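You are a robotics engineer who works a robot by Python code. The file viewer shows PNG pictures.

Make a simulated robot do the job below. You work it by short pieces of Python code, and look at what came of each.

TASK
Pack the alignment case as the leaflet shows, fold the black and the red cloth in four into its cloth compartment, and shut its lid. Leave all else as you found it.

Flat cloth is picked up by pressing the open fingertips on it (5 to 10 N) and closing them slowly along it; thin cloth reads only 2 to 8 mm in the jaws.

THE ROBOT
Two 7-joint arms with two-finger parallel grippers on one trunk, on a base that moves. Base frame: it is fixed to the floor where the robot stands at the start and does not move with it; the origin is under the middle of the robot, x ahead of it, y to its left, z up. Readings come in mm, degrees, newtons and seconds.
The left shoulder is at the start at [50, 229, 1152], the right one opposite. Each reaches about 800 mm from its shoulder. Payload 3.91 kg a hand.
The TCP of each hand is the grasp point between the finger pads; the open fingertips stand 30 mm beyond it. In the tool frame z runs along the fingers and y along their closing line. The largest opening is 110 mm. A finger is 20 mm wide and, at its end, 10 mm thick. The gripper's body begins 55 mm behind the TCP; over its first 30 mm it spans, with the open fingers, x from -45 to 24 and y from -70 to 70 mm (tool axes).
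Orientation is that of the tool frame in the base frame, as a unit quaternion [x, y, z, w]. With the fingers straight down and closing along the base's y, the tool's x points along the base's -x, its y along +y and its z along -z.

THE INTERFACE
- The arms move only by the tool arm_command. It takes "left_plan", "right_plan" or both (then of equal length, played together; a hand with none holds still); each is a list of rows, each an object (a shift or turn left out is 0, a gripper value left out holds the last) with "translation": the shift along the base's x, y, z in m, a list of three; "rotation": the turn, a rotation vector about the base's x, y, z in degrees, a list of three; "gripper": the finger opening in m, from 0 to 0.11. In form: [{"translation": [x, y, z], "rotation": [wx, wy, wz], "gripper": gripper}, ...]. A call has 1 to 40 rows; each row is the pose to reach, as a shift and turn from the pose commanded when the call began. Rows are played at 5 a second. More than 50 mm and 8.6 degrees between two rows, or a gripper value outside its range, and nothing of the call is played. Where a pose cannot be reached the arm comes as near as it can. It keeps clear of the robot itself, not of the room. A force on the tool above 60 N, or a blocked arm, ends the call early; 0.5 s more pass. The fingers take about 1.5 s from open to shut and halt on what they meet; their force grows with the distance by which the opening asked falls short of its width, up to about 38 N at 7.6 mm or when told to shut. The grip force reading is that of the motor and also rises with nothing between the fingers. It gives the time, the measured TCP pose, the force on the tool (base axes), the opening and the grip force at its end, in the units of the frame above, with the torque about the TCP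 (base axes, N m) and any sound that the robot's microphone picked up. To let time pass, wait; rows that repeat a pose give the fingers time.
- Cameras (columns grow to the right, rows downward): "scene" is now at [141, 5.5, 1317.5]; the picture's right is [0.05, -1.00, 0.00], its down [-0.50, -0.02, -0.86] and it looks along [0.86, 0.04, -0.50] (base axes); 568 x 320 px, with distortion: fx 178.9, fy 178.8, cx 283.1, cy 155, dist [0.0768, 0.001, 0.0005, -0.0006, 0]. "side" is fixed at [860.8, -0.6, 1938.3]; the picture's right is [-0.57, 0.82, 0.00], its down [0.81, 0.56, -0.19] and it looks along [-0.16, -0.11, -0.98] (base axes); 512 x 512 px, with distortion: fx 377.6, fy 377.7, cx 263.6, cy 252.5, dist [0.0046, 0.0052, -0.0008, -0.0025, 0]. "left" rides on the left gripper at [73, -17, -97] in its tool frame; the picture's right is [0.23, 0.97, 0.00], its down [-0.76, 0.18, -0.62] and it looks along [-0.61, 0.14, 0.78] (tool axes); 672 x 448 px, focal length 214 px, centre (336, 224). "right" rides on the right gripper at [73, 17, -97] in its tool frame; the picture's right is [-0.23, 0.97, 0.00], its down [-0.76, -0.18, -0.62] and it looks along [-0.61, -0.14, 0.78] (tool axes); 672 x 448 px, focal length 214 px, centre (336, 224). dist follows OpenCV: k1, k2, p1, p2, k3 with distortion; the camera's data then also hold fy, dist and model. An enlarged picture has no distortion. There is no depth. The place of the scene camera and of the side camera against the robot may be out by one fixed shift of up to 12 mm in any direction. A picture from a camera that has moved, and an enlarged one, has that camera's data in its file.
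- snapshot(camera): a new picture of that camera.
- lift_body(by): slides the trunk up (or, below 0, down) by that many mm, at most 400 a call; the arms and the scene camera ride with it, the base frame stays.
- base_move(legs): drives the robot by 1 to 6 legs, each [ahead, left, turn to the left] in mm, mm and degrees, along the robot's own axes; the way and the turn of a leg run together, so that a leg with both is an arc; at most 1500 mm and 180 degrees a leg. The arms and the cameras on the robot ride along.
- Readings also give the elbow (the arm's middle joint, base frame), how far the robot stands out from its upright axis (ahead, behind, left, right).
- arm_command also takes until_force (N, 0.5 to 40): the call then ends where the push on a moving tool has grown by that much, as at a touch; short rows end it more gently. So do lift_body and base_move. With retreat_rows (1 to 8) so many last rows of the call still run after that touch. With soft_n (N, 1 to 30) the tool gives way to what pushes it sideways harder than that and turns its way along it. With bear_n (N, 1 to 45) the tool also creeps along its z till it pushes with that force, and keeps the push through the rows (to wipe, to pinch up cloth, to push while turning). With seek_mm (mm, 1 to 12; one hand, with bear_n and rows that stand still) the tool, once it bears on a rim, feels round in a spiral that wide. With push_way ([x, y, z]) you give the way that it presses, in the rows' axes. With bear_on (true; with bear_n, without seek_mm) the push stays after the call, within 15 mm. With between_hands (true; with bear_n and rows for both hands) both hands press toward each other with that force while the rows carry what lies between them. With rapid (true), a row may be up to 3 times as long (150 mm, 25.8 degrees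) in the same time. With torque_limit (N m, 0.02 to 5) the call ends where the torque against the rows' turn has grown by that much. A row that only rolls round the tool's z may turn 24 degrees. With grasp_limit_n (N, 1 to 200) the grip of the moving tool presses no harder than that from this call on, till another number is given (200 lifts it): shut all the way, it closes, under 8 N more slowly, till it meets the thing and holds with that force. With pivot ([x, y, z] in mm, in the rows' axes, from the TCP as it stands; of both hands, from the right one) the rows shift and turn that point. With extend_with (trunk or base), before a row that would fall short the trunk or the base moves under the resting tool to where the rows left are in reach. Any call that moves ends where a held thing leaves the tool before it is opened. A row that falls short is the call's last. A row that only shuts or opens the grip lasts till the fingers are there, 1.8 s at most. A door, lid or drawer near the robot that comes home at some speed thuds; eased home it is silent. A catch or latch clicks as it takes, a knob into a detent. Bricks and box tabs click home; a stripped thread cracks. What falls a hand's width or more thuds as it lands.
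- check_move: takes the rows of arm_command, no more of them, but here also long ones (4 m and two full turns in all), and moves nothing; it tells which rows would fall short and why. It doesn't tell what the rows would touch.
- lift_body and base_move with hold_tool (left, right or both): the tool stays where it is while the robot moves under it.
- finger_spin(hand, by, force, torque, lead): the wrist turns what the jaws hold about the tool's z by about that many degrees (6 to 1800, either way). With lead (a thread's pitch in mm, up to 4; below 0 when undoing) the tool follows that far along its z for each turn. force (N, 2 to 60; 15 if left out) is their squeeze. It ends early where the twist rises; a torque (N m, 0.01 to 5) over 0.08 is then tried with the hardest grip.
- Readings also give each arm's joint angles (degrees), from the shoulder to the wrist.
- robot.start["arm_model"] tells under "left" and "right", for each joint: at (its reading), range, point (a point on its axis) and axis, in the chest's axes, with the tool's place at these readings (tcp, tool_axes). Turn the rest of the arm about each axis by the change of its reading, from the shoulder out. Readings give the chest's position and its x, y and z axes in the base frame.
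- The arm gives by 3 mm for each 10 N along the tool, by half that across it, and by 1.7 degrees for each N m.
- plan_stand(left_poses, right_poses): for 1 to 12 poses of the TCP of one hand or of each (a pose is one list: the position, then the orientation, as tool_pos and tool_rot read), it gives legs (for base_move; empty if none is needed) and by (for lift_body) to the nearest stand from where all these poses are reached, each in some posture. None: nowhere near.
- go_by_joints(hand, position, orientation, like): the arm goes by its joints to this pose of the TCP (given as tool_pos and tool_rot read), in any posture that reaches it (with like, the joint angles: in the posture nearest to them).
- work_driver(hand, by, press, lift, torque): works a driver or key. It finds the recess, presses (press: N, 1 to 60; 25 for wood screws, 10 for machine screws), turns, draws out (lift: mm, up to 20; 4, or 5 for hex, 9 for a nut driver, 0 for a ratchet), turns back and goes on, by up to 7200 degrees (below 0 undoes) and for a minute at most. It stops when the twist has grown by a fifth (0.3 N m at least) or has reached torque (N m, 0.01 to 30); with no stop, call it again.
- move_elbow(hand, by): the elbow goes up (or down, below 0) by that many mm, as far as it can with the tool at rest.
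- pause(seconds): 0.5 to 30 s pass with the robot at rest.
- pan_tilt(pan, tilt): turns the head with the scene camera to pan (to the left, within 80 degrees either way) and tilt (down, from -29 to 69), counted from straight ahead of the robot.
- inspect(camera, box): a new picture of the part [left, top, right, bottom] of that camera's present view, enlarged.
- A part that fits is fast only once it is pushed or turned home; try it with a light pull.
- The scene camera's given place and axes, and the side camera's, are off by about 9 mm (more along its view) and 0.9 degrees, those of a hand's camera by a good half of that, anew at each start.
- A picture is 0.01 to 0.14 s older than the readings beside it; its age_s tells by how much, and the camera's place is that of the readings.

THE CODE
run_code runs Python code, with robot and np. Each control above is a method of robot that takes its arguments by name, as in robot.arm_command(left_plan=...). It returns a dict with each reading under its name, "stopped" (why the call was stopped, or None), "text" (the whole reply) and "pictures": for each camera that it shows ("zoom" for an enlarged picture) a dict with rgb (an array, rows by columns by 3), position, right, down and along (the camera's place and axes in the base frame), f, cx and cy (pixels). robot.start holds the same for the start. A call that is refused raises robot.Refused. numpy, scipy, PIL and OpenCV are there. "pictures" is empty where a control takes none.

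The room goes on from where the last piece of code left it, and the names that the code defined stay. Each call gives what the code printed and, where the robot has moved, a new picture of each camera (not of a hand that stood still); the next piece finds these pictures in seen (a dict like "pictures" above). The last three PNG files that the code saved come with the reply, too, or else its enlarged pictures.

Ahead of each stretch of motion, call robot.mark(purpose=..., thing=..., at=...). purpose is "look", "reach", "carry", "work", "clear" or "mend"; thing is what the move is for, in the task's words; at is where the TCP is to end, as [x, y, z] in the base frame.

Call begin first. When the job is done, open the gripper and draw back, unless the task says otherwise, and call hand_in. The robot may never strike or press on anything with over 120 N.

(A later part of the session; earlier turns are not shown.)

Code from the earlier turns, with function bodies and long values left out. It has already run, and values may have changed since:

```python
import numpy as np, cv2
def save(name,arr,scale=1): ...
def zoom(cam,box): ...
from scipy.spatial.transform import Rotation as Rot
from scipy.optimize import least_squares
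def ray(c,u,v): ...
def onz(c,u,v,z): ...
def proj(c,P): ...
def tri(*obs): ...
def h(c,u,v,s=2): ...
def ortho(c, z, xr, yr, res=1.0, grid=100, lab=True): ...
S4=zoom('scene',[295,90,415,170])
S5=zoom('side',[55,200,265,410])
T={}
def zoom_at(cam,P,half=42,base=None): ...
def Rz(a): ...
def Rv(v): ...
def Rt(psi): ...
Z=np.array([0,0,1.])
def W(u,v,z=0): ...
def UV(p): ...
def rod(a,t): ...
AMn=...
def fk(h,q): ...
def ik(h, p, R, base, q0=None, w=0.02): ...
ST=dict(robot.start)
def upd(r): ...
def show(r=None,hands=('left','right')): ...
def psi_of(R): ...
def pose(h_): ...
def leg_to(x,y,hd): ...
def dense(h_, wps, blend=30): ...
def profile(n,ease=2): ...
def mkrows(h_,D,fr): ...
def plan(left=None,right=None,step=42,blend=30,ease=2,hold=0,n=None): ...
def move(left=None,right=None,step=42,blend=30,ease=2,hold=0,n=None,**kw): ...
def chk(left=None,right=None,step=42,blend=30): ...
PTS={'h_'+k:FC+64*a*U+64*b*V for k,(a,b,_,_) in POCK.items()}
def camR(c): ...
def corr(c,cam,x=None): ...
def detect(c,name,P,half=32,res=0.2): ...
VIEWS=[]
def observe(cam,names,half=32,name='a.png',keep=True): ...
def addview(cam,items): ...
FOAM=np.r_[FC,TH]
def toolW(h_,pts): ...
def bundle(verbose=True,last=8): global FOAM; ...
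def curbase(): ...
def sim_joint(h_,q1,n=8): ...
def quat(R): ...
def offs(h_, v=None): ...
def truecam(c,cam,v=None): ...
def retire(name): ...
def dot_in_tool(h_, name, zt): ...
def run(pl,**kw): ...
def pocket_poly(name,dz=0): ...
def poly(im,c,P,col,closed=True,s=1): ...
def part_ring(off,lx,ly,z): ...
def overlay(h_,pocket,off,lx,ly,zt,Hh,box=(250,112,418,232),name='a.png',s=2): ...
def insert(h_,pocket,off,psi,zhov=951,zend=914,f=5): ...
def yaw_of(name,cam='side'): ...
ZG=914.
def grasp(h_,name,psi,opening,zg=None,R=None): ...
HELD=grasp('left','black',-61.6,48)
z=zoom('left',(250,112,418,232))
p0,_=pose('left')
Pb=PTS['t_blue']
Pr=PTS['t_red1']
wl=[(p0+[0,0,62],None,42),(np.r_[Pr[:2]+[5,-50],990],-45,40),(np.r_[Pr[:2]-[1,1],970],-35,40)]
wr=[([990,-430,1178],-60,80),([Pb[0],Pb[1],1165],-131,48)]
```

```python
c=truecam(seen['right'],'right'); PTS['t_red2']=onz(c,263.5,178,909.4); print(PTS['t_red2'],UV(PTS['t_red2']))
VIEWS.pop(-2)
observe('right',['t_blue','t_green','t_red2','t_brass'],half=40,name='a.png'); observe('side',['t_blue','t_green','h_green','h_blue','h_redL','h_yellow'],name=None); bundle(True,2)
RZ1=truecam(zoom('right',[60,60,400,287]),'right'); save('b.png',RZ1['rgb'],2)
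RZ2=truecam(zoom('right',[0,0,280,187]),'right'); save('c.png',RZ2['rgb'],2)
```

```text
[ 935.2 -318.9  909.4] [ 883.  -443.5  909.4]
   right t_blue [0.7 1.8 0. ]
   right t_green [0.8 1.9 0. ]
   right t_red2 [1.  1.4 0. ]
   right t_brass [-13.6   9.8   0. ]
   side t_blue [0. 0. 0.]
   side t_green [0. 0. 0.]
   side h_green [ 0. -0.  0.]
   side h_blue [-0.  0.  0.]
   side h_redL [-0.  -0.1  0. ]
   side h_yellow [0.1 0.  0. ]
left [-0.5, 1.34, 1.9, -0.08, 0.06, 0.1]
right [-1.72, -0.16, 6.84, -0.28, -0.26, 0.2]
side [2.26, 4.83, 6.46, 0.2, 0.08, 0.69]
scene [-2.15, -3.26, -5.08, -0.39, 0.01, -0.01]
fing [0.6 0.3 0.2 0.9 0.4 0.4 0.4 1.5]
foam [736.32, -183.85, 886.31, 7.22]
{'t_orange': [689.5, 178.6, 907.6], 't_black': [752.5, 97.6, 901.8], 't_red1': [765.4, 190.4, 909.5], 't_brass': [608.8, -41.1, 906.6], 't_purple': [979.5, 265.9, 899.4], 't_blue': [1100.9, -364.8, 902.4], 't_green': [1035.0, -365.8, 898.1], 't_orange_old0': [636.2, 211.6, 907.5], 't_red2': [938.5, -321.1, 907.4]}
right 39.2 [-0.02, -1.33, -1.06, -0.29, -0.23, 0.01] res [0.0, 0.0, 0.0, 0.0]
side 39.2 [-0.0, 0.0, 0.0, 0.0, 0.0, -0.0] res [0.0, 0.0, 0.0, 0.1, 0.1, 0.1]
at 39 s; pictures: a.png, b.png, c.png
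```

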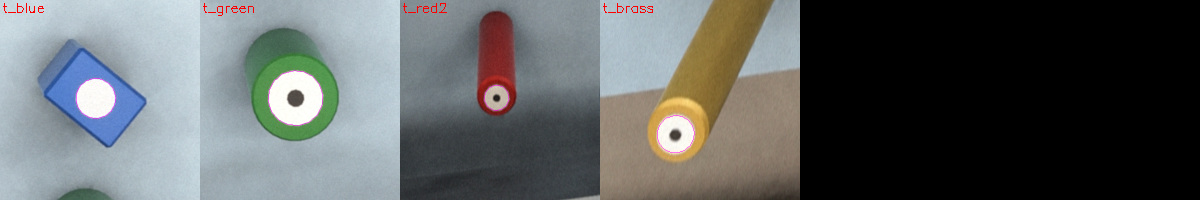

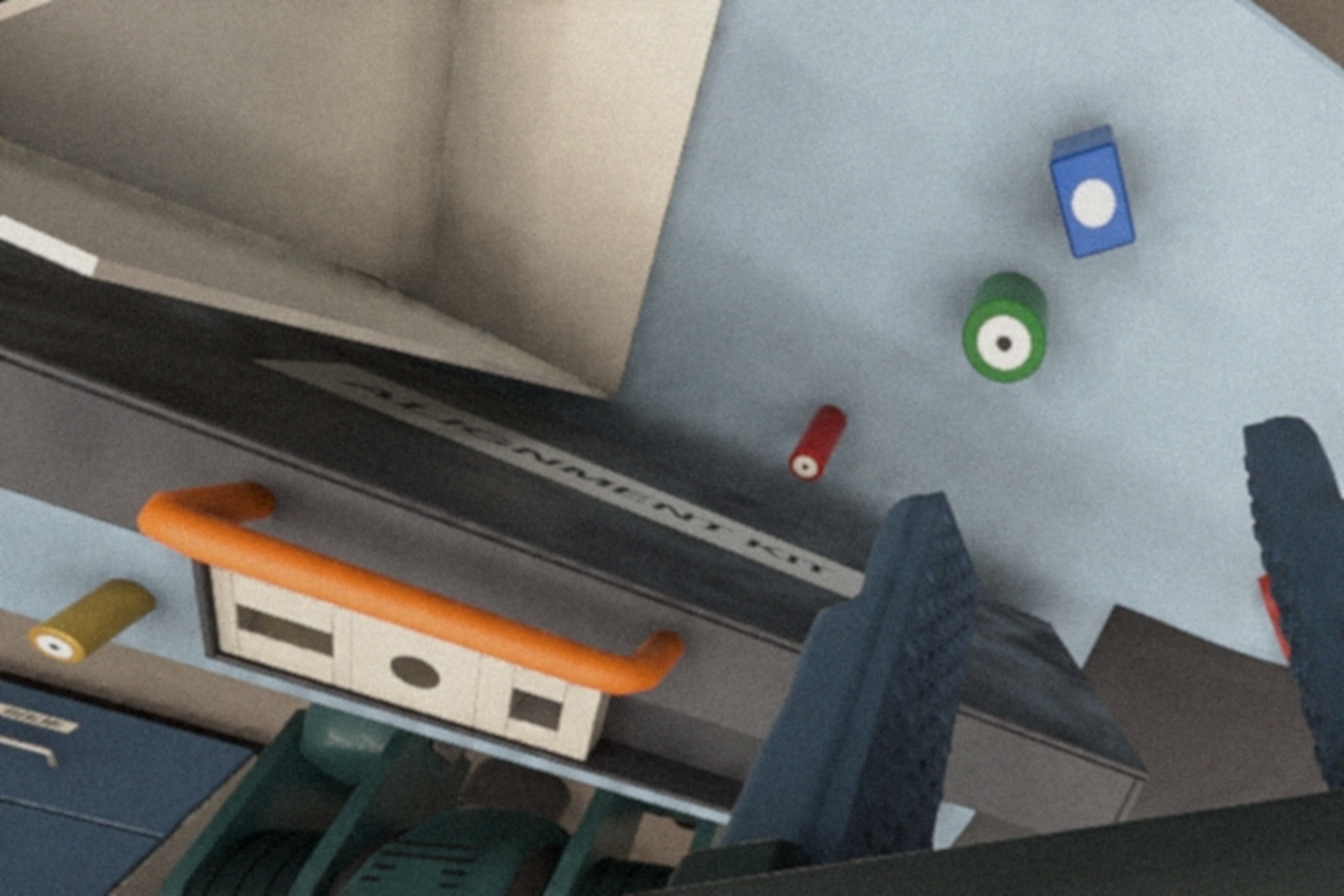

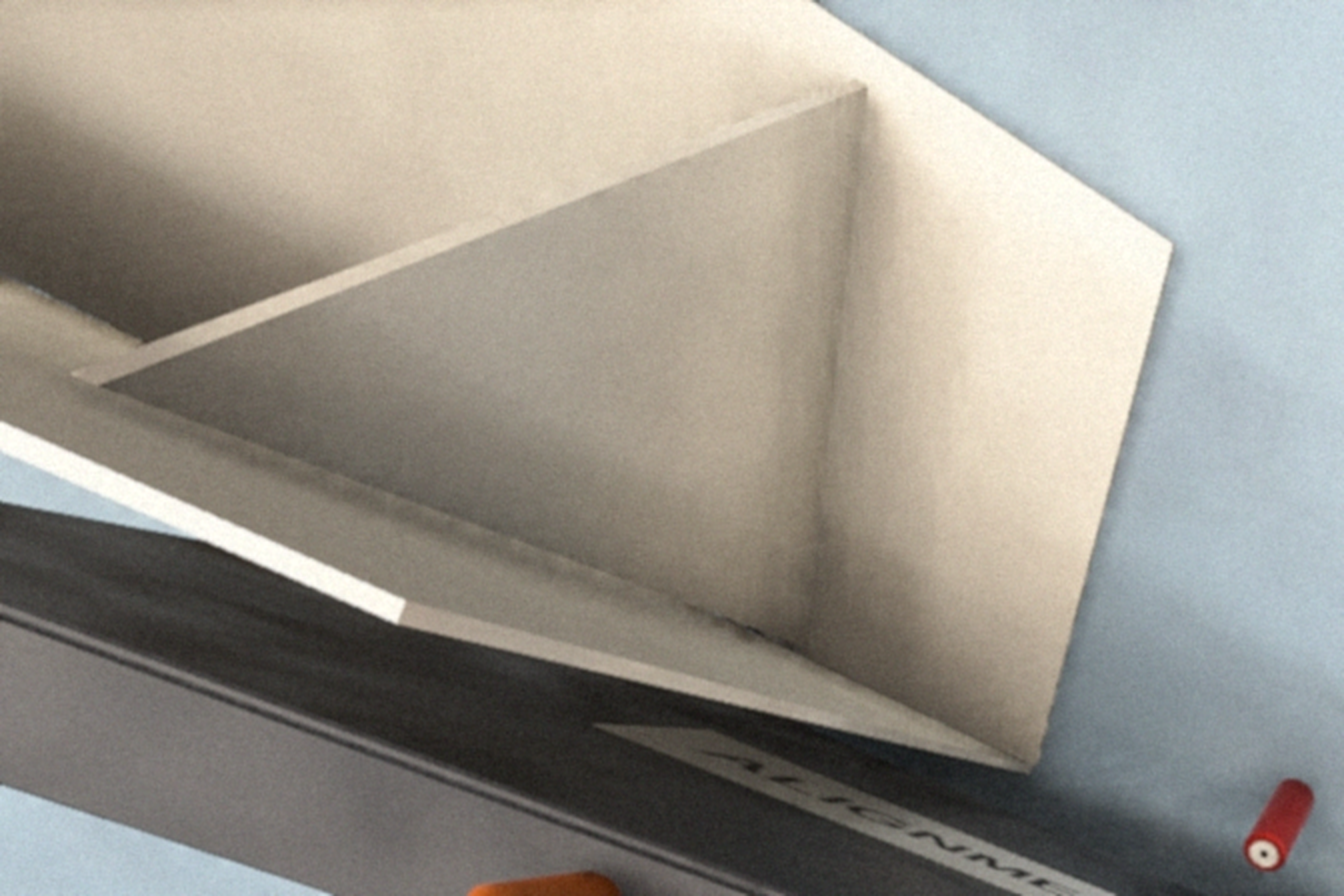

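```python
S5c=corr(S5,'side'); v0=[v for v in VIEWS if v['cam']=='scene'][0]; S4c=truecam(S4,'scene',v0)
pairs={
'lid_TL_rim':[h(S4c,203,192),h(S5c,832,629)],
'lid_TL_out':[h(S4c,188,195),h(S5c,811,689)],
'lid_TR_rim':[h(S4c,910,175),h(S5c,79,235)],
'lid_TR_out':[h(RZ1,1146,773),h(S5c,58,291)],
'lid_BL_rim':[h(S4c,211,553),h(S5c,938,492)],
'lid_BR_rim':[h(S4c,901,524),h(S5c,315,172)],
'handle_L':[h(S4c,470,131),h(S5c,497,529),h(RZ1,165,517)],
'handle_R':[h(S4c,628,129),h(S5c,313,434),h(RZ1,627,675)],
'leaf_TR':[h(S4c,456,57),h(S5c,354,672),h(RZ2,401,622)],
'hingeL':[h(S4c,338,552),h(S5c,825,428)],
'hingeR':[h(S4c,780,537),h(S5c,427,224)],
}
TH=7.22; U=np.array([np.cos(np.radians(TH)),np.sin(np.radians(TH)),0]); V=np.array([-U[1],U[0],0])
for k,o_ in pairs.items(): T[k]=tri(*o_)[0]; print(k,UV(T[k]),tri(*o_)[1])
print('leaf base',UV(onz(*h(RZ2,1032,772),860)),UV(onz(*h(RZ2,1172,243),860)))
print('lid BR out',[UV(onz(*h(RZ1,1050,625),z)) for z in (875,880,885)])
PTS['t_red2']=onz(dict(RZ1),(805+.5)/2-.5,(467+.5)/2-.5,909.5)
for k in ('t_red2','t_green','t_blue','h_green','h_redR','h_blue'): print(k,UV(PTS[k]))
z=zoom('scene',[410,30,568,200]); save('a.png',z['rgb'],2)
z=corr(zoom('side',[0,100,200,400]),'side'); save('b.png',ortho(z,1340,(700,1250),(-650,-200),.6,50))
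z=corr(zoom('side',[320,200,512,392]),'side'); save('c.png',ortho(z,1150,(400,900),(50,350),.5,50))
```

```text
lid_TL_rim [ 898.2 -176.7 1075.5] [0.9, 0.9]
lid_TL_out [ 926.8 -173.9 1064.7] [0.5, 0.5]
lid_TR_rim [ 898.3 -582.4 1075.4] [0.1, 0.1]
lid_TR_out [ 926.9 -585.3 1058.6] [0.6, 0.6]
lid_BL_rim [ 813.7 -175.9  894.5] [0.5, 0.5]
lid_BR_rim [ 813.5 -582.   894.8] [0.4, 0.4]
handle_L [ 927.6 -332.  1095.8] [2.0, 1.7, 1.7]
handle_R [ 928.5 -427.3 1095.3] [1.6, 1.3, 1.6]
leaf_TR [1004.  -348.6 1120.8] [0.7, 0.9, 1.5]
hingeL [ 810.8 -248.7  893.5] [0.1, 0.1]
hingeR [ 810.9 -509.3  891.1] [0.3, 0.3]
leaf base [ 852.4 -340.4  860. ] [1045.2 -350.   860. ]
lid BR out [array([ 840. , -584.7,  875. ]), array([ 843.5, -583.1,  880. ]), array([ 847. , -581.5,  885. ])]
t_red2 [ 891.8 -436.5  909.5]
t_green [ 980.8 -493.   898.1]
t_blue [1046.3 -500.3  902.4]
h_green [ 707.4 -274.9  886.3]
h_redR [ 707.4 -338.9  886.3]
h_blue [ 771.4 -210.9  886.3]
at 39 s; pictures: a.png, b.png, c.png
```

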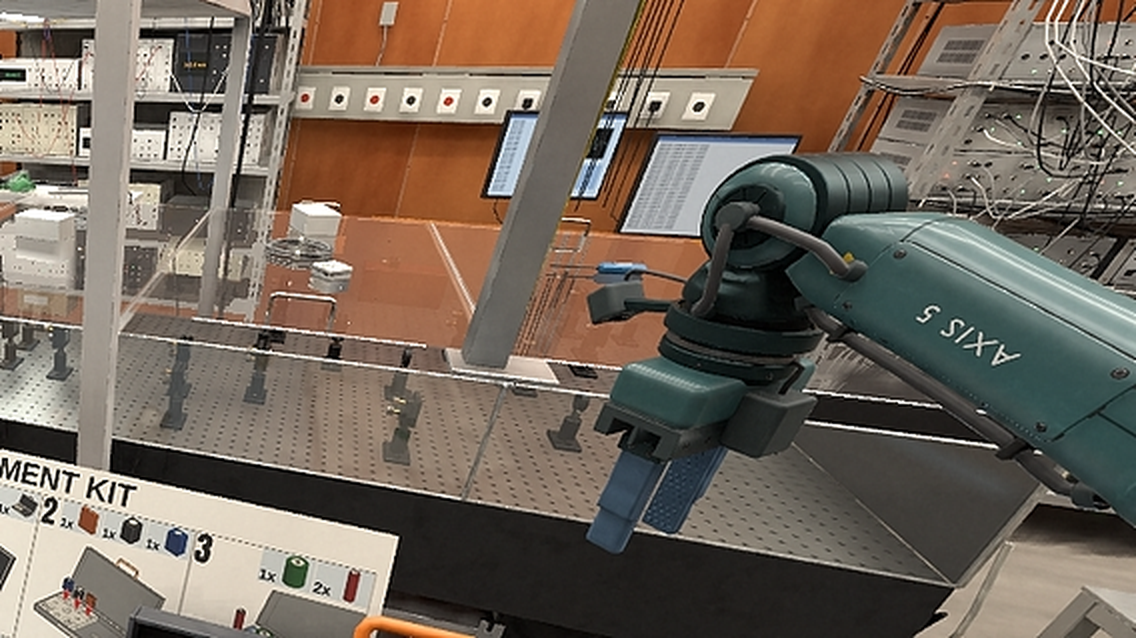

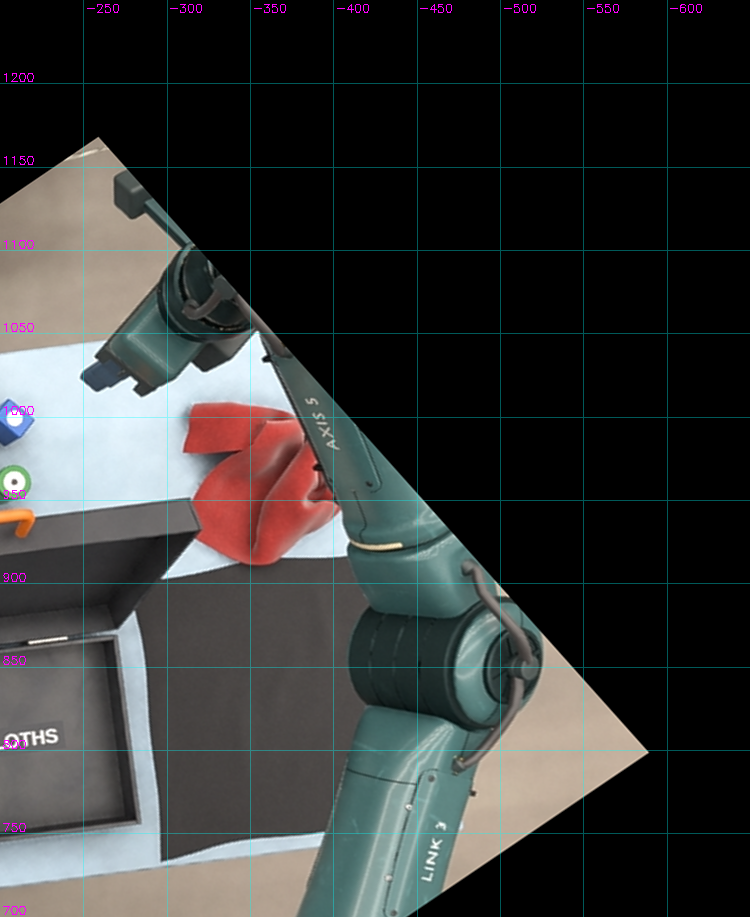

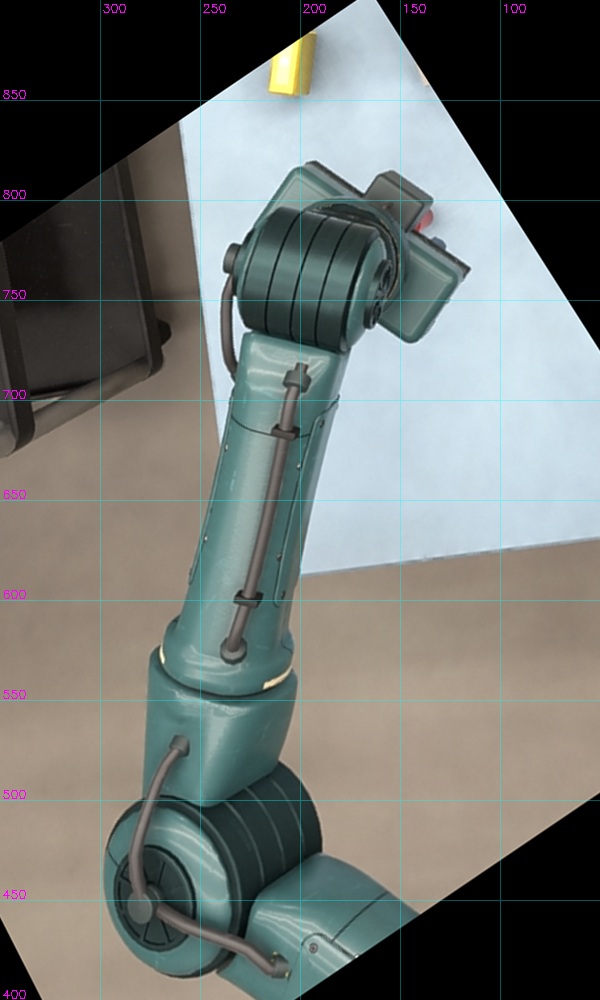

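```python
TAB=858.
def sd_box(P,c,Rb,hs):
    q=np.abs((P-c)@Rb)-hs; return np.linalg.norm(np.maximum(q,0),axis=1)+np.minimum(q.max(1),0)
def sd_seg(P,a,b):
    t=np.clip((P-a)@(b-a)/((b-a)@(b-a)),0,1); return np.linalg.norm(P-a-t[:,None]*(b-a),axis=1)
def lid_frame(ang):
    a=np.radians(ang); e=-np.cos(a)*U+np.sin(a)*Z; n=np.sin(a)*U+np.cos(a)*Z; return e,n
LIDA=115.
HINGE=W(811,-379,892.5)
def obst(P):
    e,n=lid_frame(LIDA); d={}
    d['lid']=sd_box(P,HINGE+103*e+16.5*n,np.array([e,V,n]).T,np.array([101,206,16.5]))
    hb=HINGE+234*e+20*n
    d['handle']=np.minimum(sd_seg(P,hb+50*V,hb-50*V),np.minimum(sd_seg(P,hb-50*V,hb-50*V-30*e),sd_seg(P,hb+50*V,hb+50*V-30*e)))-5.5
    a=W(858,-341,860); b=W(1004,-348.6,1121); el=(b-a)/np.linalg.norm(b-a); vl=Rz(3)@V; vl=vl-el*(vl@el); vl/=np.linalg.norm(vl)
    d['leaf']=sd_box(P,(a+b)/2+210*vl,np.array([el,vl,np.cross(el,vl)]).T,np.array([150,210,3]))
    d['table']=P[:,2]-TAB
    return d
def boxpts(lo,hi,n=5):
    g=np.array(np.meshgrid(*[np.linspace(a,b,n) for a,b in zip(lo,hi)])).reshape(3,-1).T; return g
def handpts(h_,gap):
    s=1 if h_=='right' else -1; t=np.linspace(0,2*np.pi,20,endpoint=False)
    return {'finger':np.vstack([boxpts((-10,k*gap/2,-55),(10,k*(gap/2+14),30),4) for k in(-1,1)]),
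      'body':np.vstack([boxpts((-24,-70,-105),(24,70,-55)),boxpts((-47,-22,-100),(-24,22,-55),3)]),
      'cam':boxpts((62,s*17-16,-122),(98,s*17+16,-88),3),
      'flange':np.vstack([np.stack([45*np.cos(t),45*np.sin(t),z+0*t],1) for z in(-105,-120,-140)])}
def clear(h_,p,Rr,pts,gap=40,full=False):
    out={}
    for k,q in handpts(h_,gap).items():
        for n,d in obst(p+q@Rr.T).items(): out[k+'-'+n]=d.min()
    if pts is not None:
        for n,d in obst(pts[5][None]).items(): out['wrist-'+n]=d.min()-52
        for n,d in obst(np.linspace(pts[3],pts[5],25)).items(): out['fore-'+n]=d.min()-46
    return {k:round(float(v)) for k,v in sorted(out.items(),key=lambda kv:kv[1])[:(8 if full else 3)]}
def ik_sw(h_,p,Rr,base,j3,q0):
    m=AMn[h_]; Rb=Rz(base[2]); tb=np.array([base[0],base[1],base[3]]); pl=Rb.T@(np.array(p,float)-tb); Rl=Rb.T@Rr
    def f(q):
        a,b,_=fk(h_,q); return np.r_[a-pl,3*np.degrees(Rot.from_matrix(b@Rl.T).as_rotvec()),.3*(q[2]-j3)]
    s=least_squares(f,np.clip(q0,m['rng'][:,0]+3.1,m['rng'][:,1]-3.1),bounds=(m['rng'][:,0]+3,m['rng'][:,1]-3))
    return s.x,np.linalg.norm(s.fun[:6]),fk(h_,s.x)[2]@Rb.T+tb
def Rlean(psi,al):
    # wrist leans toward the camera side (tool +x) by al degrees
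    return Rt(psi)@Rv([0,-al,0])
print(Rlean(-172.8,45)[:,2]*100)
qr=np.array(ST['right_joint angles']); b0=curbase()
for j3 in(-70,-90,-110,-130):
    for n,p,Rr in[('blue',np.r_[PTS['t_blue'][:2],914],Rt(-131)),('green',np.r_[PTS['t_green'][:2],913],Rt(TH-180))]:
        q,e,pts=ik_sw('right',p,Rr,b0,j3,qr); print(n,j3,round(e,1),q,UV(pts[3]),clear('right',p,Rr,pts))
G2=np.r_[PTS['t_red2'][:2],901]
for bu,bv,bh,bz in[(378,-298,18,1262),(378,-298,18,1280),(378,-340,35,1280),(370,-400,45,1280),(370,-500,45,1280)]:
  b=W(bu,bv); base=(b[0],b[1],TH+bh,bz); print('base',bu,bv,bh,bz)
  for al,ph in[(35,0),(42,0),(42,12),(50,15)]:
    Rr=Rlean(TH-180-ph,al); p=G2-18*Rr[:,2]
    for j3 in(-110,-138):
        q,e,pts=ik_sw('right',p,Rr,base,j3,[90,50,j3,60,-90,90,40]); print('  ',al,ph,j3,round(e,1),q,clear('right',p,Rr,pts,30))
```

```text
[-70.2  -8.9 -70.7]
blue -70 0.0 [  64.7   40.2  -70.    49.  -106.4   79.8  -17. ] [ 771.1 -606.3 1162.7] {'fore-lid': 11, 'finger-table': 26, 'fore-handle': 60}
green -70 0.0 [  58.7   51.6  -70.    74.6 -107.    80.    39.1] [ 740.3 -663.9 1160.8] {'fore-lid': -1, 'flange-lid': 12, 'wrist-lid': 15}
blue -90 0.0 [ 73.1  41.4 -90.   48.9 -92.3  73.3 -15.9] [ 779.4 -607.7 1191.3] {'fore-lid': 26, 'finger-table': 26, 'fore-handle': 63}
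green -90 0.0 [ 70.9  52.9 -90.   74.6 -97.3  72.3  40.8] [ 752.1 -664.3 1196.5] {'fore-lid': 10, 'flange-lid': 12, 'wrist-lid': 15}
blue -110 0.0 [  81.5   40.2 -110.    48.9  -77.7   66.6  -16.5] [ 787.5 -601.  1219.2] {'finger-table': 26, 'fore-lid': 39, 'fore-handle': 65}
green -110 0.0 [  83.2   51.6 -110.    74.6  -87.3   64.5   41.1] [ 763.5 -656.3 1231.5] {'flange-lid': 12, 'wrist-lid': 15, 'fore-lid': 16}
blue -130 0.0 [  89.    36.8 -130.    49.   -61.2   60.   -19.3] [ 795.1 -585.5 1245.6] {'finger-table': 26, 'fore-lid': 48, 'fore-handle': 65}
green -130 0.0 [  94.5   47.3 -130.    74.6  -75.3   55.9   39.6] [ 775.1 -638.2 1267.3] {'flange-lid': 12, 'wrist-lid': 15, 'fore-lid': 19}
base 378 -298 18 1262
   35 0 -110 0.0 [  79.1   37.5 -110.    58.1  -62.2   91.4   33.7] {'fore-handle': 2, 'body-lid': 3, 'fore-lid': 5}
   35 0 -138 0.0 [  90.7   31.  -138.    58.1  -40.5   82.1   26.2] {'fore-handle': 1, 'body-lid': 3, 'flange-lid': 14}
   42 0 -110 0.0 [  76.4   32.  -110.    46.3  -58.3   99.3   28.1] {'fore-lid': -1, 'fore-handle': 3, 'body-lid': 13}
   42 0 -138 0.0 [  85.7   26.6 -138.    46.3  -35.7   91.9   21.2] {'fore-handle': -1, 'fore-lid': 10, 'body-lid': 13}
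   42 12 -110 0.0 [  76.5   36.3 -110.    49.2  -52.7   94.9   36.5] {'fore-lid': -2, 'body-lid': 9, 'finger-lid': 18}
   42 12 -138 0.0 [  86.4   30.7 -138.    49.2  -30.6   88.    28.7] {'body-lid': 9, 'fore-lid': 9, 'finger-lid': 18}
   50 15 -110 0.0 [  72.6   30.3 -110.    34.1  -46.7  104.1   31.7] {'fore-lid': -15, 'finger-lid': 16, 'body-lid': 19}
   50 15 -138 0.0 [  79.6   26.2 -138.    34.1  -23.4   99.7   25.3] {'fore-lid': -5, 'finger-lid': 16, 'body-lid': 19}
base 378 -298 18 1280
   35 0 -110 0.0 [  76.9   36.  -110.    55.2  -62.4   90.3   32.1] {'fore-handle': 1, 'body-lid': 3, 'fore-lid': 6}
   35 0 -138 0.0 [  87.9   29.7 -138.    55.2  -40.1   81.3   24.8] {'fore-handle': 0, 'body-lid': 3, 'flange-lid': 14}
   42 0 -110 0.0 [  74.1   30.  -110.    42.3  -58.6   98.6   26. ] {'fore-handle': 0, 'fore-lid': 0, 'body-lid': 13}
   42 0 -138 0.0 [  82.6   25.  -138.    42.3  -35.2   91.7   19.6] {'fore-handle': -3, 'fore-lid': 10, 'body-lid': 13}
   42 12 -110 0.0 [  74.2   34.3 -110.    45.5  -52.8   94.3   34.4] {'fore-lid': 0, 'body-lid': 9, 'finger-lid': 18}
   42 12 -138 0.0 [  83.4   29.1 -138.    45.5  -29.9   87.8   27.1] {'body-lid': 9, 'fore-lid': 10, 'finger-lid': 18}
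   50 15 -110 0.0 [  69.9   27.  -110.    27.5  -47.   104.7   28.5] {'fore-lid': -14, 'finger-lid': 16, 'body-lid': 19}
   50 15 -138 0.0 [  75.5   23.6 -138.    27.5  -22.6  101.1   23.2] {'fore-lid': -7, 'finger-lid': 16, 'fore-handle': 17}
base 378 -340 35 1280
   35 0 -110 0.0 [  76.2   60.2 -110.    74.5  -61.9   82.4   40.7] {'body-lid': 3, 'fore-handle': 14, 'flange-lid': 14}
   35 0 -138 0.0 [  92.4   54.2 -138.    74.6  -46.5   73.6   34.1] {'body-lid': 3, 'fore-handle': 14, 'flange-lid': 14}
   42 0 -110 0.0 [  74.    56.  -110.    65.7  -56.2   88.9   35.6] {'body-lid': 13, 'fore-lid': 16, 'fore-handle': 21}
   42 0 -138 0.0 [  88.4   50.2 -138.    65.7  -39.3   81.    28.4] {'body-lid': 13, 'fore-handle': 19, 'body-leaf': 22}
   42 12 -110 0.0 [  73.6   60.  -110.    67.7  -51.2   84.    42.3] {'body-lid': 9, 'fore-lid': 14, 'finger-lid': 18}
   42 12 -138 0.0 [  88.8   54.4 -138.    67.7  -34.9   77.    34.7] {'body-lid': 9, 'finger-lid': 18, 'fore-lid': 25}
   50 15 -110 0.0 [  70.3   56.2 -110.    57.9  -43.1   90.7   38. ] {'fore-lid': 8, 'finger-lid': 16, 'body-lid': 19}
   50 15 -138 0.0 [  83.4   51.  -138.    57.9  -25.6   85.3   30. ] {'finger-lid': 16, 'body-lid': 19, 'fore-lid': 20}
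base 370 -400 45 1280
   35 0 -110 0.0 [  75.3   67.5 -110.    78.2  -59.7   78.8   44.7] {'body-lid': 3, 'flange-lid': 14, 'fore-handle': 19}
   35 0 -138 0.0 [  93.3   62.4 -138.    78.2  -46.7   71.2   38.8] {'body-lid': 3, 'flange-lid': 14, 'fore-handle': 18}
   42 0 -110 0.0 [  73.1   63.7 -110.    69.9  -53.3   84.9   39.3] {'body-lid': 13, 'body-leaf': 22, 'fore-lid': 23}
   42 0 -138 0.0 [  89.2   58.4 -138.    69.9  -38.6   77.9   32.5] {'body-lid': 13, 'body-leaf': 22, 'finger-lid': 24}
   42 12 -110 0.0 [  72.4   67.8 -110.    72.3  -48.4   79.5   45.7] {'body-lid': 9, 'finger-lid': 18, 'fore-lid': 21}
   42 12 -138 0.0 [  89.8   62.9 -138.    72.3  -34.8   73.5   38.8] {'body-lid': 9, 'finger-lid': 18, 'finger-table': 27}
   50 15 -110 0.0 [  69.    64.5 -110.    63.5  -39.5   85.6   41. ] {'finger-lid': 16, 'fore-lid': 17, 'body-lid': 19}
   50 15 -138 0.0 [  84.4   59.6 -138.    63.5  -24.4   80.8   33.3] {'finger-lid': 16, 'body-lid': 19, 'fore-lid': 27}
base 370 -500 45 1280
   35 0 -110 0.0 [  76.7   52.5 -110.    68.8  -55.5   78.8   50.1] {'body-lid': 3, 'flange-lid': 14, 'body-leaf': 21}
   35 0 -138 0.0 [  91.1   46.1 -138.    68.8  -36.5   70.4   41.7] {'body-lid': 3, 'flange-lid': 14, 'fore-handle': 21}
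   42 0 -110 0.0 [  74.4   48.8 -110.    59.7  -48.9   85.4   44.3] {'body-lid': 13, 'fore-lid': 22, 'body-leaf': 22}
   42 0 -138 0.0 [  87.    42.8 -138.    59.7  -28.9   78.5   35.7] {'body-lid': 13, 'body-leaf': 22, 'finger-lid': 24}
   42 12 -110 0.0 [  74.2   53.8 -110.    64.5  -45.    78.6   51.9] {'body-lid': 9, 'finger-lid': 18, 'fore-lid': 21}
   42 12 -138 0.0 [  88.1   47.8 -138.    64.5  -25.6   72.2   42.7] {'body-lid': 9, 'finger-lid': 18, 'finger-table': 27}
   50 15 -110 0.0 [  71.    51.  -110.    55.8  -36.1   84.6   47.2] {'fore-lid': 15, 'finger-lid': 16, 'body-lid': 19}
   50 15 -138 0.0 [  83.2   45.5 -138.    55.8  -16.1   80.1   38.1] {'finger-lid': 16, 'body-lid': 19, 'fore-lid': 26}
at 39 s; pictures: none, as the robot has not moved
```

```python
BZ1=truecam(zoom('right',[70,215,230,322]),'right'); save('a.png',255*(BZ1['rgb']/255)**.6,2)
BZ2=corr(zoom('side',[210,105,360,255]),'side'); save('b.png',BZ2['rgb'],2)
```

```text
at 39 s; pictures: a.png, b.png
```

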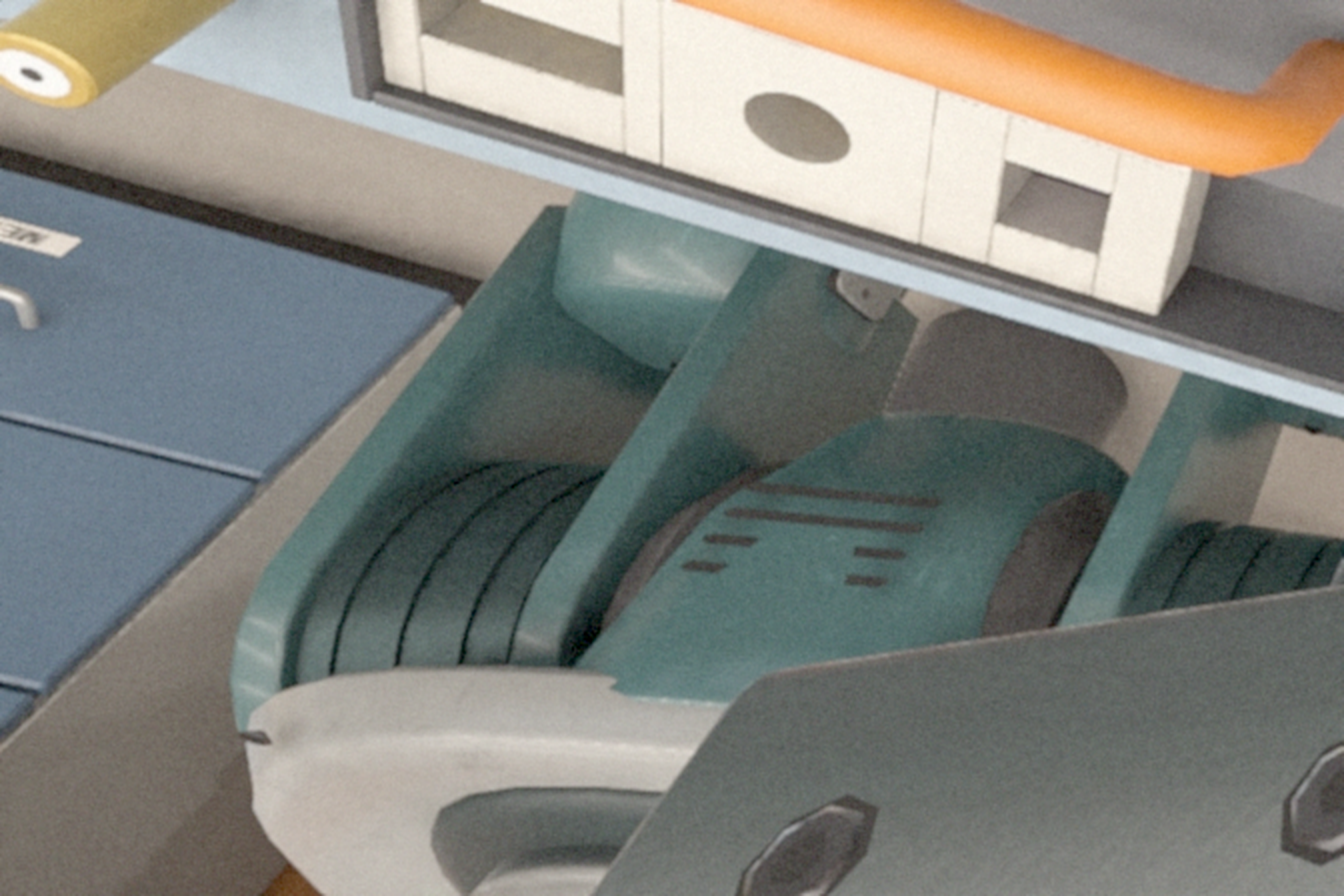

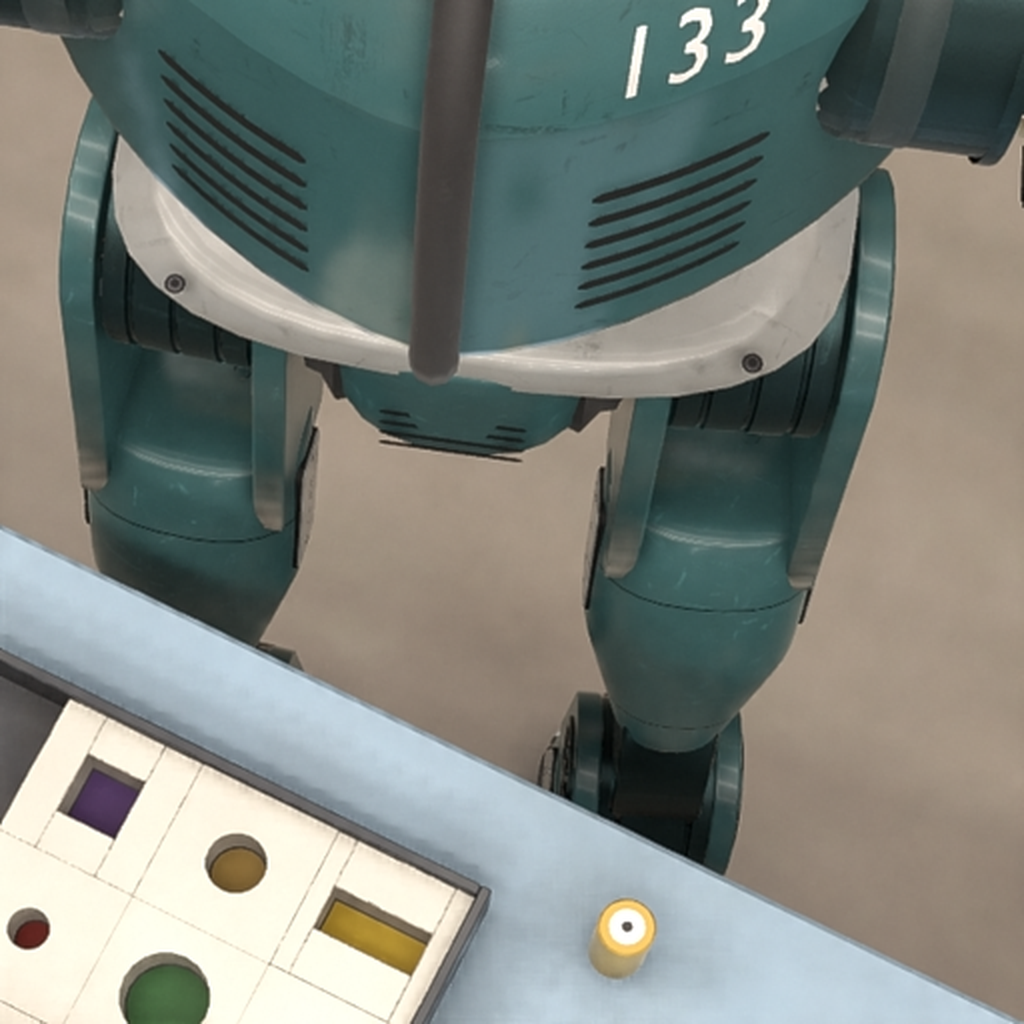

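```python
def inbase(P):
    b=ST['robot x, y, heading']; return Rz(-b[2])@(P-[b[0],b[1],0])
for n,a,b in[('vent',(886,582),(396,413)),('fork outer end',(553,208),(801,585)),('screwL',(255,738),(752,363))]:
    P,e=tri(h(BZ1,*a),h(BZ2,*b)); print(n,inbase(P),e)
for z in(830,860,900):
    print(z,inbase(onz(*h(BZ2,78,480),z)),inbase(onz(*h(BZ2,60,290),z)),inbase(onz(*h(BZ2,893,260),z)))
print(UV(onz(*h(BZ2,0,527),858)),UV(onz(*h(BZ2,1000,1012),858)))
```

```text
vent [ 47.2 -25.5 887.6] [2.3, 2.3]
fork outer end [ 41.5 177.  738.2] [1.2, 1.2]
screwL [ 35.4 119.5 955.8] [0.0, 0.0]
830 [  78.  -164.6  830. ] [ -12.3 -189.3  830. ] [-86.8 188.  830. ]
860 [  89.8 -159.2  860. ] [   2.  -183.1  860. ] [-70.5 183.9 860. ]
900 [ 105.5 -151.8  900. ] [  21.1 -174.9  900. ] [-48.7 178.4 900. ]
[ 549.3 -442.8  858. ] [548.4  39.3 858. ]
at 39 s; pictures: none, as the robot has not moved
```

```python
print(UV(ST['robot x, y, heading'][:2]),ST['robot x, y, heading'][2]-TH)
for bu,bv,bh in[(378,-340,36),(376,-370,38)]:
  b=W(bu,bv); base=(b[0],b[1],TH+bh,1262); print(base)
  for n,p,Rr in[('blue',np.r_[PTS['t_blue'][:2],913],Rt(-131)),('green',np.r_[PTS['t_green'][:2],911],Rt(TH-180)),('green10',np.r_[PTS['t_green'][:2],911],Rlean(TH-180,10)),
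      ('red2',G2-18*Rlean(TH-186,45)[:,2],Rlean(TH-186,45)),('blue_in',np.r_[PTS['h_blue'][:2],921],Rt(TH-90)),('green_in',np.r_[PTS['h_green'][:2],921],Rt(TH-110))]:
    for j3 in(-70,-100,-130):
        q,e,pts=ik_sw('right',p,Rr,base,j3,[80,55,j3,70,-90,80,20]); print('  ',n,j3,round(e,1),q,round(pts[3][2]),clear('right',p,Rr,pts,40))
  for n,p,psi in[('red1',np.r_[PTS['t_red1'][:2],915],-35),('redL',np.r_[PTS['h_redL'][:2],922],0),('brass',np.r_[PTS['t_brass'][:2],915],-20)]:
    q,e,pts=ik('left',p,Rt(psi),base,ST['left_joint angles']); print('  L',n,round(e,1),q)
```

```text
[ 380.4 -298.3] 17.98
(np.float64(417.73384027552885), np.float64(-289.7972371998377), 43.22, 1262)
   blue -70 0.0 [ 54.3  68.8 -70.   71.6 -97.6  73.3  -4.1] 1192 {'finger-table': 25, 'fore-lid': 30, 'body-lid': 69}
   blue -100 0.0 [  75.1   69.4 -100.    71.6  -87.3   65.7   -3.7] 1226 {'finger-table': 25, 'fore-lid': 45, 'body-lid': 69}
   blue -130 0.0 [  94.8   65.9 -130.    71.6  -75.1   57.3   -5.2] 1261 {'finger-table': 25, 'fore-lid': 56, 'body-lid': 69}
   green -70 0.0 [ 48.6  76.9 -70.   90.7 -99.5  69.7  50. ] 1208 {'fore-lid': 13, 'flange-lid': 13, 'wrist-lid': 14}
   green -100 0.0 [  73.5   77.3 -100.    90.7  -94.3   64.    50.7] 1234 {'flange-lid': 13, 'wrist-lid': 14, 'fore-lid': 16}
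   green -130 0.0 [  97.7   74.6 -130.    90.8  -88.1   57.4   50.9] 1262 {'flange-lid': 13, 'wrist-lid': 14, 'fore-lid': 18}
   green10 -70 0.0 [ 51.2  72.4 -70.   81.3 -91.6  78.6  42.4] 1197 {'fore-lid': 21, 'finger-table': 22, 'flange-lid': 34}
   green10 -100 0.0 [  74.    73.  -100.    81.3  -83.5   71.6   42.1] 1228 {'finger-table': 22, 'fore-lid': 30, 'flange-lid': 34}
   green10 -130 0.0 [  95.9   69.7 -130.    81.3  -73.9   63.8   40.5] 1262 {'finger-table': 22, 'flange-lid': 34, 'fore-lid': 36}
   red2 -70 0.0 [ 50.9  59.6 -70.   66.6 -69.8 101.3  44.9] 1158 {'fore-lid': -10, 'body-lid': 15, 'finger-lid': 20}
   red2 -100 0.0 [  69.    60.4 -100.    66.6  -56.3   92.9   40.6] 1198 {'fore-lid': 7, 'body-lid': 15, 'finger-lid': 20}
   red2 -130 0.0 [  86.1   56.2 -130.    66.6  -40.9   85.2   33.9] 1236 {'body-lid': 15, 'finger-lid': 20, 'fore-lid': 21}
   blue_in -70 0.0 [  49.9   35.4  -70.   108.4 -121.9   94.6   11.8] 1097 {'finger-lid': 7, 'body-lid': 8, 'finger-table': 33}
   blue_in -100 0.0 [  74.6   37.2 -100.   108.4 -108.2   76.    20.5] 1190 {'finger-lid': 7, 'body-lid': 8, 'finger-table': 33}
   blue_in -130 0.0 [  98.5   27.7 -130.   108.4  -94.3   53.5   25.5] 1291 {'finger-lid': 7, 'body-lid': 8, 'finger-table': 33}
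   green_in -70 0.0 [  41.    42.9  -70.   126.8 -127.    97.2   41.2] 1085 {'finger-table': 33, 'fore-lid': 45, 'body-lid': 62}
   green_in -100 0.0 [  68.5   44.6 -100.   126.8 -117.7   79.9   52.1] 1173 {'finger-table': 33, 'fore-lid': 61, 'body-lid': 62}
   green_in -130 0.0 [  95.6   34.7 -130.   126.8 -110.2   58.3   62.3] 1275 {'finger-table': 33, 'body-lid': 62, 'finger-lid': 69}
  L red1 0.0 [ 64.9  11.8 -69.7  51.4  61.9 -85.5 -42. ]
  L redL 0.0 [  47.1   -1.9  -73.8   90.7   45.8 -103.5   37.4]
  L brass 0.0 [  43.3   24.7  -74.1  117.2   49.5 -102.1   18.7]
(np.float64(419.52008467139103), np.float64(-319.8107230180203), 45.22, 1262)
   blue -70 0.0 [ 54.4  68.5 -70.   72.6 -98.1  73.5  -0.8] 1191 {'finger-table': 25, 'fore-lid': 32, 'body-lid': 69}
   blue -100 0.0 [  75.2   69.2 -100.    72.6  -87.9   65.7   -0.4] 1226 {'finger-table': 25, 'fore-lid': 47, 'body-lid': 69}
   blue -130 0.0 [  95.    65.6 -130.    72.6  -75.7   57.2   -1.8] 1262 {'finger-table': 25, 'fore-lid': 58, 'body-lid': 69}
   green -70 0.0 [  48.9   76.   -70.    91.4 -100.2   70.2   53.5] 1206 {'flange-lid': 13, 'fore-lid': 13, 'wrist-lid': 14}
   green -100 0.0 [  73.7   76.5 -100.    91.4  -94.9   64.3   54.3] 1233 {'flange-lid': 13, 'wrist-lid': 14, 'fore-lid': 16}
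   green -130 0.0 [  97.6   73.6 -130.    91.4  -88.4   57.3   54.6] 1263 {'flange-lid': 13, 'wrist-lid': 14, 'fore-lid': 19}
   green10 -70 0.0 [ 51.3  71.8 -70.   82.  -91.8  78.5  45.7] 1196 {'finger-table': 22, 'fore-lid': 22, 'flange-lid': 34}
   green10 -100 0.0 [  74.1   72.4 -100.    82.   -83.6   71.3   45.4] 1228 {'finger-table': 22, 'fore-lid': 31, 'flange-lid': 34}
   green10 -130 0.0 [  96.    69.  -130.    82.   -73.8   63.3   43.7] 1262 {'finger-table': 22, 'flange-lid': 34, 'fore-lid': 38}
   red2 -70 0.0 [ 51.1  58.9 -70.   66.8 -68.8 100.1  47.4] 1157 {'fore-lid': -9, 'body-lid': 15, 'finger-lid': 20}
   red2 -100 0.0 [  69.2   59.7 -100.    66.8  -55.1   91.6   42.9] 1197 {'fore-lid': 9, 'body-lid': 15, 'finger-lid': 20}
   red2 -130 0.0 [  86.1   55.5 -130.    66.8  -39.4   84.    35.8] 1236 {'body-lid': 15, 'finger-lid': 20, 'fore-lid': 23}
   blue_in -70 0.0 [  51.2   32.9  -70.   104.4 -121.7   94.6   12.5] 1098 {'finger-lid': 7, 'body-lid': 8, 'fore-lid': 33}
   blue_in -100 0.0 [  75.3   34.6 -100.   104.4 -106.8   75.6   21. ] 1191 {'finger-lid': 7, 'body-lid': 8, 'finger-table': 33}
   blue_in -130 0.0 [  98.6   25.1 -130.   104.4  -91.1   53.    24.9] 1292 {'finger-lid': 7, 'body-lid': 8, 'finger-table': 33}
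   green_in -70 0.0 [  42.6   39.8  -70.   123.3 -126.4   97.8   42.5] 1082 {'finger-table': 33, 'fore-lid': 38, 'body-lid': 62}
   green_in -100 0.0 [  69.9   41.6 -100.   123.3 -115.8   79.5   53.5] 1174 {'finger-table': 33, 'fore-lid': 60, 'body-lid': 62}
   green_in -130 0.0 [  96.6   31.4 -130.   123.3 -106.9   56.7   63. ] 1281 {'finger-table': 33, 'body-lid': 62, 'finger-lid': 69}
  L red1 0.0 [ 67.5   6.5 -69.3  38.7  62.3 -83.2 -50.5]
  L redL 0.0 [  48.6   -0.2  -73.3   89.6   47.3 -102.3   33.4]
  L brass 0.0 [  45.2   26.5  -73.2  114.7   51.5 -100.1   13.4]
at 39 s; pictures: none, as the robot has not moved
```

```python
b=W(378,-340); leg=leg_to(b[0],b[1],TH+36); print(leg)
robot.mark(purpose='reach',thing='blue block',at=[float(Pb[0]),float(Pb[1]),913.])
r=upd(robot.base_move(legs=[leg],hold_tool='both')); show(); print(UV(ST['robot x, y, heading'][:2]))
def nowclear(h_,full=False):
    p,Rr=pose(h_); b=curbase(); pts=fk(h_,ST[h_+'_joint angles'])[2]@Rz(b[2]).T+[b[0],b[1],b[3]]
    return clear(h_,p,Rr,pts,ST[h_+'_finger_gap'],full)
print(nowclear('right'))
```

```text
[-21.18702043661697, -36.22526450585678, 18.02]
t 43.8 stopped stopped in leg 1: the robot was blocked (the scanner: something stands in the base's way); the commanded pose is now the measured one base [416.5, -277.3, 38.0] chest [413.4, -277.2, 1262.8]
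  left pos [765.1, 188.7, 970.1] uv [782.7  91. ] psi -35.3 tilt 0.3 F [-0.3, 0.1, 0.0] M [0.0, -0.05, 0.0] gap 39.5 gf 0.0 
     q [65.8, 21.7, -66.0, 66.9, 64.1, -93.6, -34.0] elb [ 483.7  119.2 1149. ]
  right pos [1099.3, -365.7, 1165.4] uv [1044.6 -501. ] psi -131.0 tilt 0.3 F [-0.2, 0.1, 0.0] M [-0.02, -0.03, -0.01] gap 47.6 gf 0.0 
     q [87.9, 65.1, -68.7, 71.8, -97.0, 108.2, -5.2] elb [ 804.1 -655.3 1265.1]
[ 378.3 -327.4]
{'finger-handle': 100, 'finger-lid': 111, 'finger-leaf': 120}
at 44 s; pictures: scene, side
```

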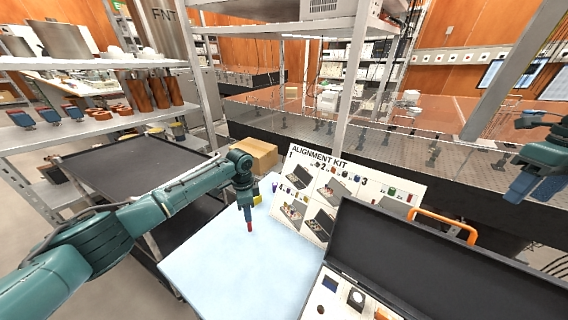

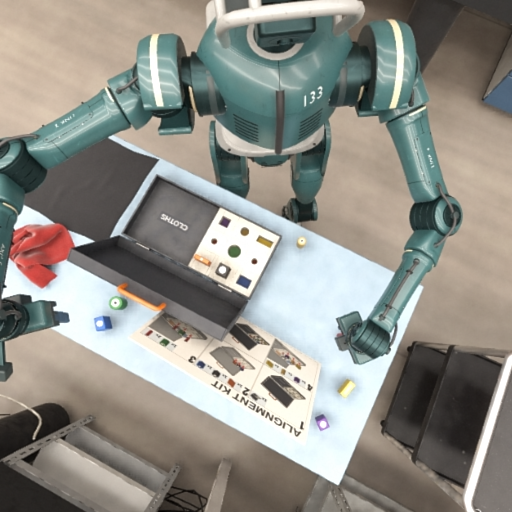

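```python
base=curbase()
for n,p,Rr in[('blue',np.r_[PTS['t_blue'][:2],913],Rt(-131)),('green10',np.r_[PTS['t_green'][:2],911],Rlean(TH-180,10))]+[('red2 %d %d'%(a,f),G2-18*Rlean(TH-180-f,a)[:,2],Rlean(TH-180-f,a)) for a,f in((42,4),(45,6),(45,12),(48,14))]:
    for j3 in(-70,-100,-135):
        q,e,pts=ik_sw('right',p,Rr,base,j3,[80,55,j3,70,-90,80,20]); print('  ',n,j3,round(e,1),q,round(pts[3][2]),clear('right',p,Rr,pts,36))
chk(right=[(np.r_[PTS['t_blue'][:2],913],-131)])
```

```text
blue -70 0.0 [  57.9   60.5  -70.    65.3 -100.5   76.1   -7.7] 1179 {'fore-lid': 22, 'finger-table': 25, 'body-lid': 69}
   blue -100 0.0 [  76.    61.3 -100.    65.3  -86.7   67.    -7.1] 1219 {'finger-table': 25, 'fore-lid': 42, 'body-lid': 69}
   blue -135 0.0 [  95.5   55.9 -135.    65.3  -67.2   55.5  -10.1] 1266 {'finger-table': 25, 'fore-lid': 56, 'body-lid': 69}
   green10 -70 0.0 [ 54.7  64.6 -70.   75.8 -94.7  82.2  39.6] 1182 {'fore-lid': 13, 'finger-table': 22, 'flange-lid': 34}
   green10 -100 0.0 [  75.2   65.3 -100.    75.8  -83.4   73.3   39.5] 1222 {'finger-table': 22, 'fore-lid': 27, 'flange-lid': 34}
   green10 -135 0.0 [  97.4   59.9 -135.    75.8  -67.3   61.9   36.2] 1270 {'finger-table': 22, 'flange-lid': 34, 'fore-lid': 37}
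   red2 42 4 -70 0.0 [ 54.3  52.9 -70.   63.7 -76.2 103.6  43.1] 1150 {'fore-lid': -15, 'body-lid': 12, 'finger-lid': 22}
   red2 42 4 -100 0.0 [  71.    53.8 -100.    63.7  -60.5   94.    39.3] 1195 {'fore-lid': 4, 'body-lid': 12, 'finger-lid': 22}
   red2 42 4 -135 0.0 [  88.9   47.8 -135.    63.7  -39.5   84.    30.8] 1244 {'body-lid': 12, 'fore-lid': 20, 'fore-handle': 21}
   red2 45 6 -70 0.0 [ 54.2  51.6 -70.   59.9 -74.1 105.3  42.7] 1147 {'fore-lid': -18, 'body-lid': 15, 'finger-lid': 20}
   red2 45 6 -100 0.0 [  70.1   52.5 -100.    59.9  -57.7   96.1   38.5] 1190 {'fore-lid': 2, 'body-lid': 15, 'finger-lid': 20}
   red2 45 6 -135 0.0 [  87.    46.8 -135.    59.9  -36.    86.8   29.8] 1237 {'body-lid': 15, 'fore-lid': 19, 'finger-lid': 20}
   red2 45 12 -70 0.0 [ 53.4  53.9 -70.   61.3 -70.7 102.2  46.6] 1150 {'fore-lid': -18, 'body-lid': 13, 'finger-lid': 17}
   red2 45 12 -100 0.0 [  69.8   54.7 -100.    61.3  -54.9   93.4   42.1] 1192 {'fore-lid': 1, 'body-lid': 13, 'finger-lid': 17}
   red2 45 12 -135 0.0 [  87.3   49.  -135.    61.3  -33.7   84.6   33.1] 1239 {'body-lid': 13, 'fore-lid': 17, 'finger-lid': 17}
   red2 48 14 -70 0.0 [ 53.2  52.7 -70.   57.7 -68.4 103.8  46.1] 1147 {'fore-lid': -22, 'finger-lid': 16, 'body-lid': 16}
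   red2 48 14 -100 0.0 [  68.8   53.6 -100.    57.7  -51.9   95.4   41.2] 1187 {'fore-lid': -3, 'finger-lid': 16, 'body-lid': 16}
   red2 48 14 -135 0.0 [  85.4   48.1 -135.    57.7  -30.2   87.3   32.1] 1231 {'fore-lid': 15, 'finger-lid': 16, 'body-lid': 16}
9 rows: every row is in reach
at 44 s; pictures: scene, side
```

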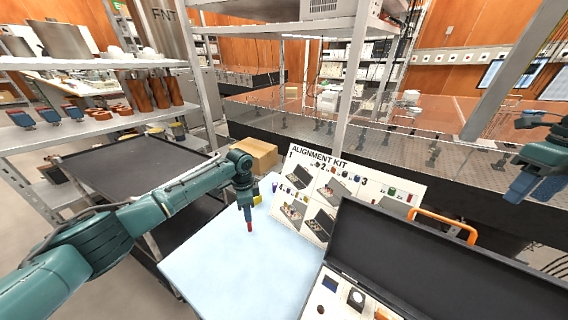

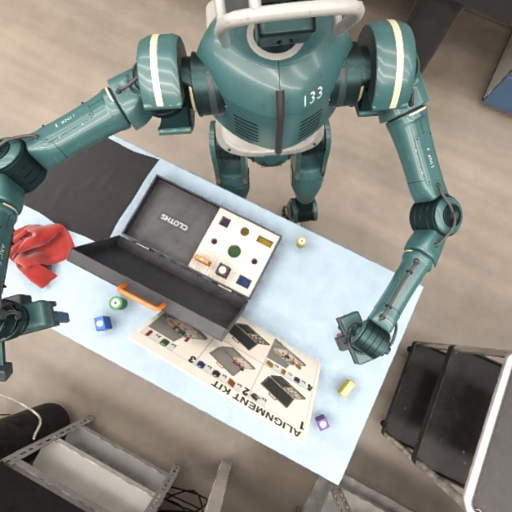

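```python
Pb=PTS['t_blue']
move(right=[(np.r_[Pb[:2]+[0,1.5],965],-131,46)]); show(hands=['right']); print(nowclear('right'))
observe('right',['t_blue','t_green','t_red2'],half=32,name='a.png'); bundle(False,1); print(offs('right'),PTS['t_blue'],PTS['t_green'],PTS['t_red2'])
p=PTS['t_blue']; z=truecam(zoom_at('right',p,70),'right'); save('b.png',ortho(z,p[2]-.5,(p[0]-30,p[0]+30),(p[1]-30,p[1]+30),0.1,10))
```

```text
['stops so far: 1']
t 45.6 stopped None base [416.5, -277.3, 38.0] chest [413.5, -277.1, 1262.8]
  right pos [1101.0, -363.4, 964.0] uv [1046.6 -498.9] psi -131.3 tilt 0.3 F [0.1, 0.2, -0.3] M [-0.03, 0.0, 0.0] gap 47.6 gf 0.0 
     q [65.3, 64.2, -73.6, 70.3, -98.1, 81.1, -5.2] elb [ 796.9 -657.2 1203.9]
{'body-lid': 55, 'fore-lid': 58, 'body-handle': 64}
   right t_blue [ 1.2 -1.2  0. ]
   right t_red2 [0.4 0.1 0. ]
right 45.6 [-1.5, 0.47, -1.09, 0.05, 0.05, 0.22] res [0.0, 0.0]
(array([-1.4,  0.3, -1.1]), array([0. , 0. , 0.2])) [1101.2 -365.1  903.1] [1035.3 -366.   898.7] [ 939.8 -321.3  909.5]
at 46 s; pictures: scene, right, side, a.png, b.png
```

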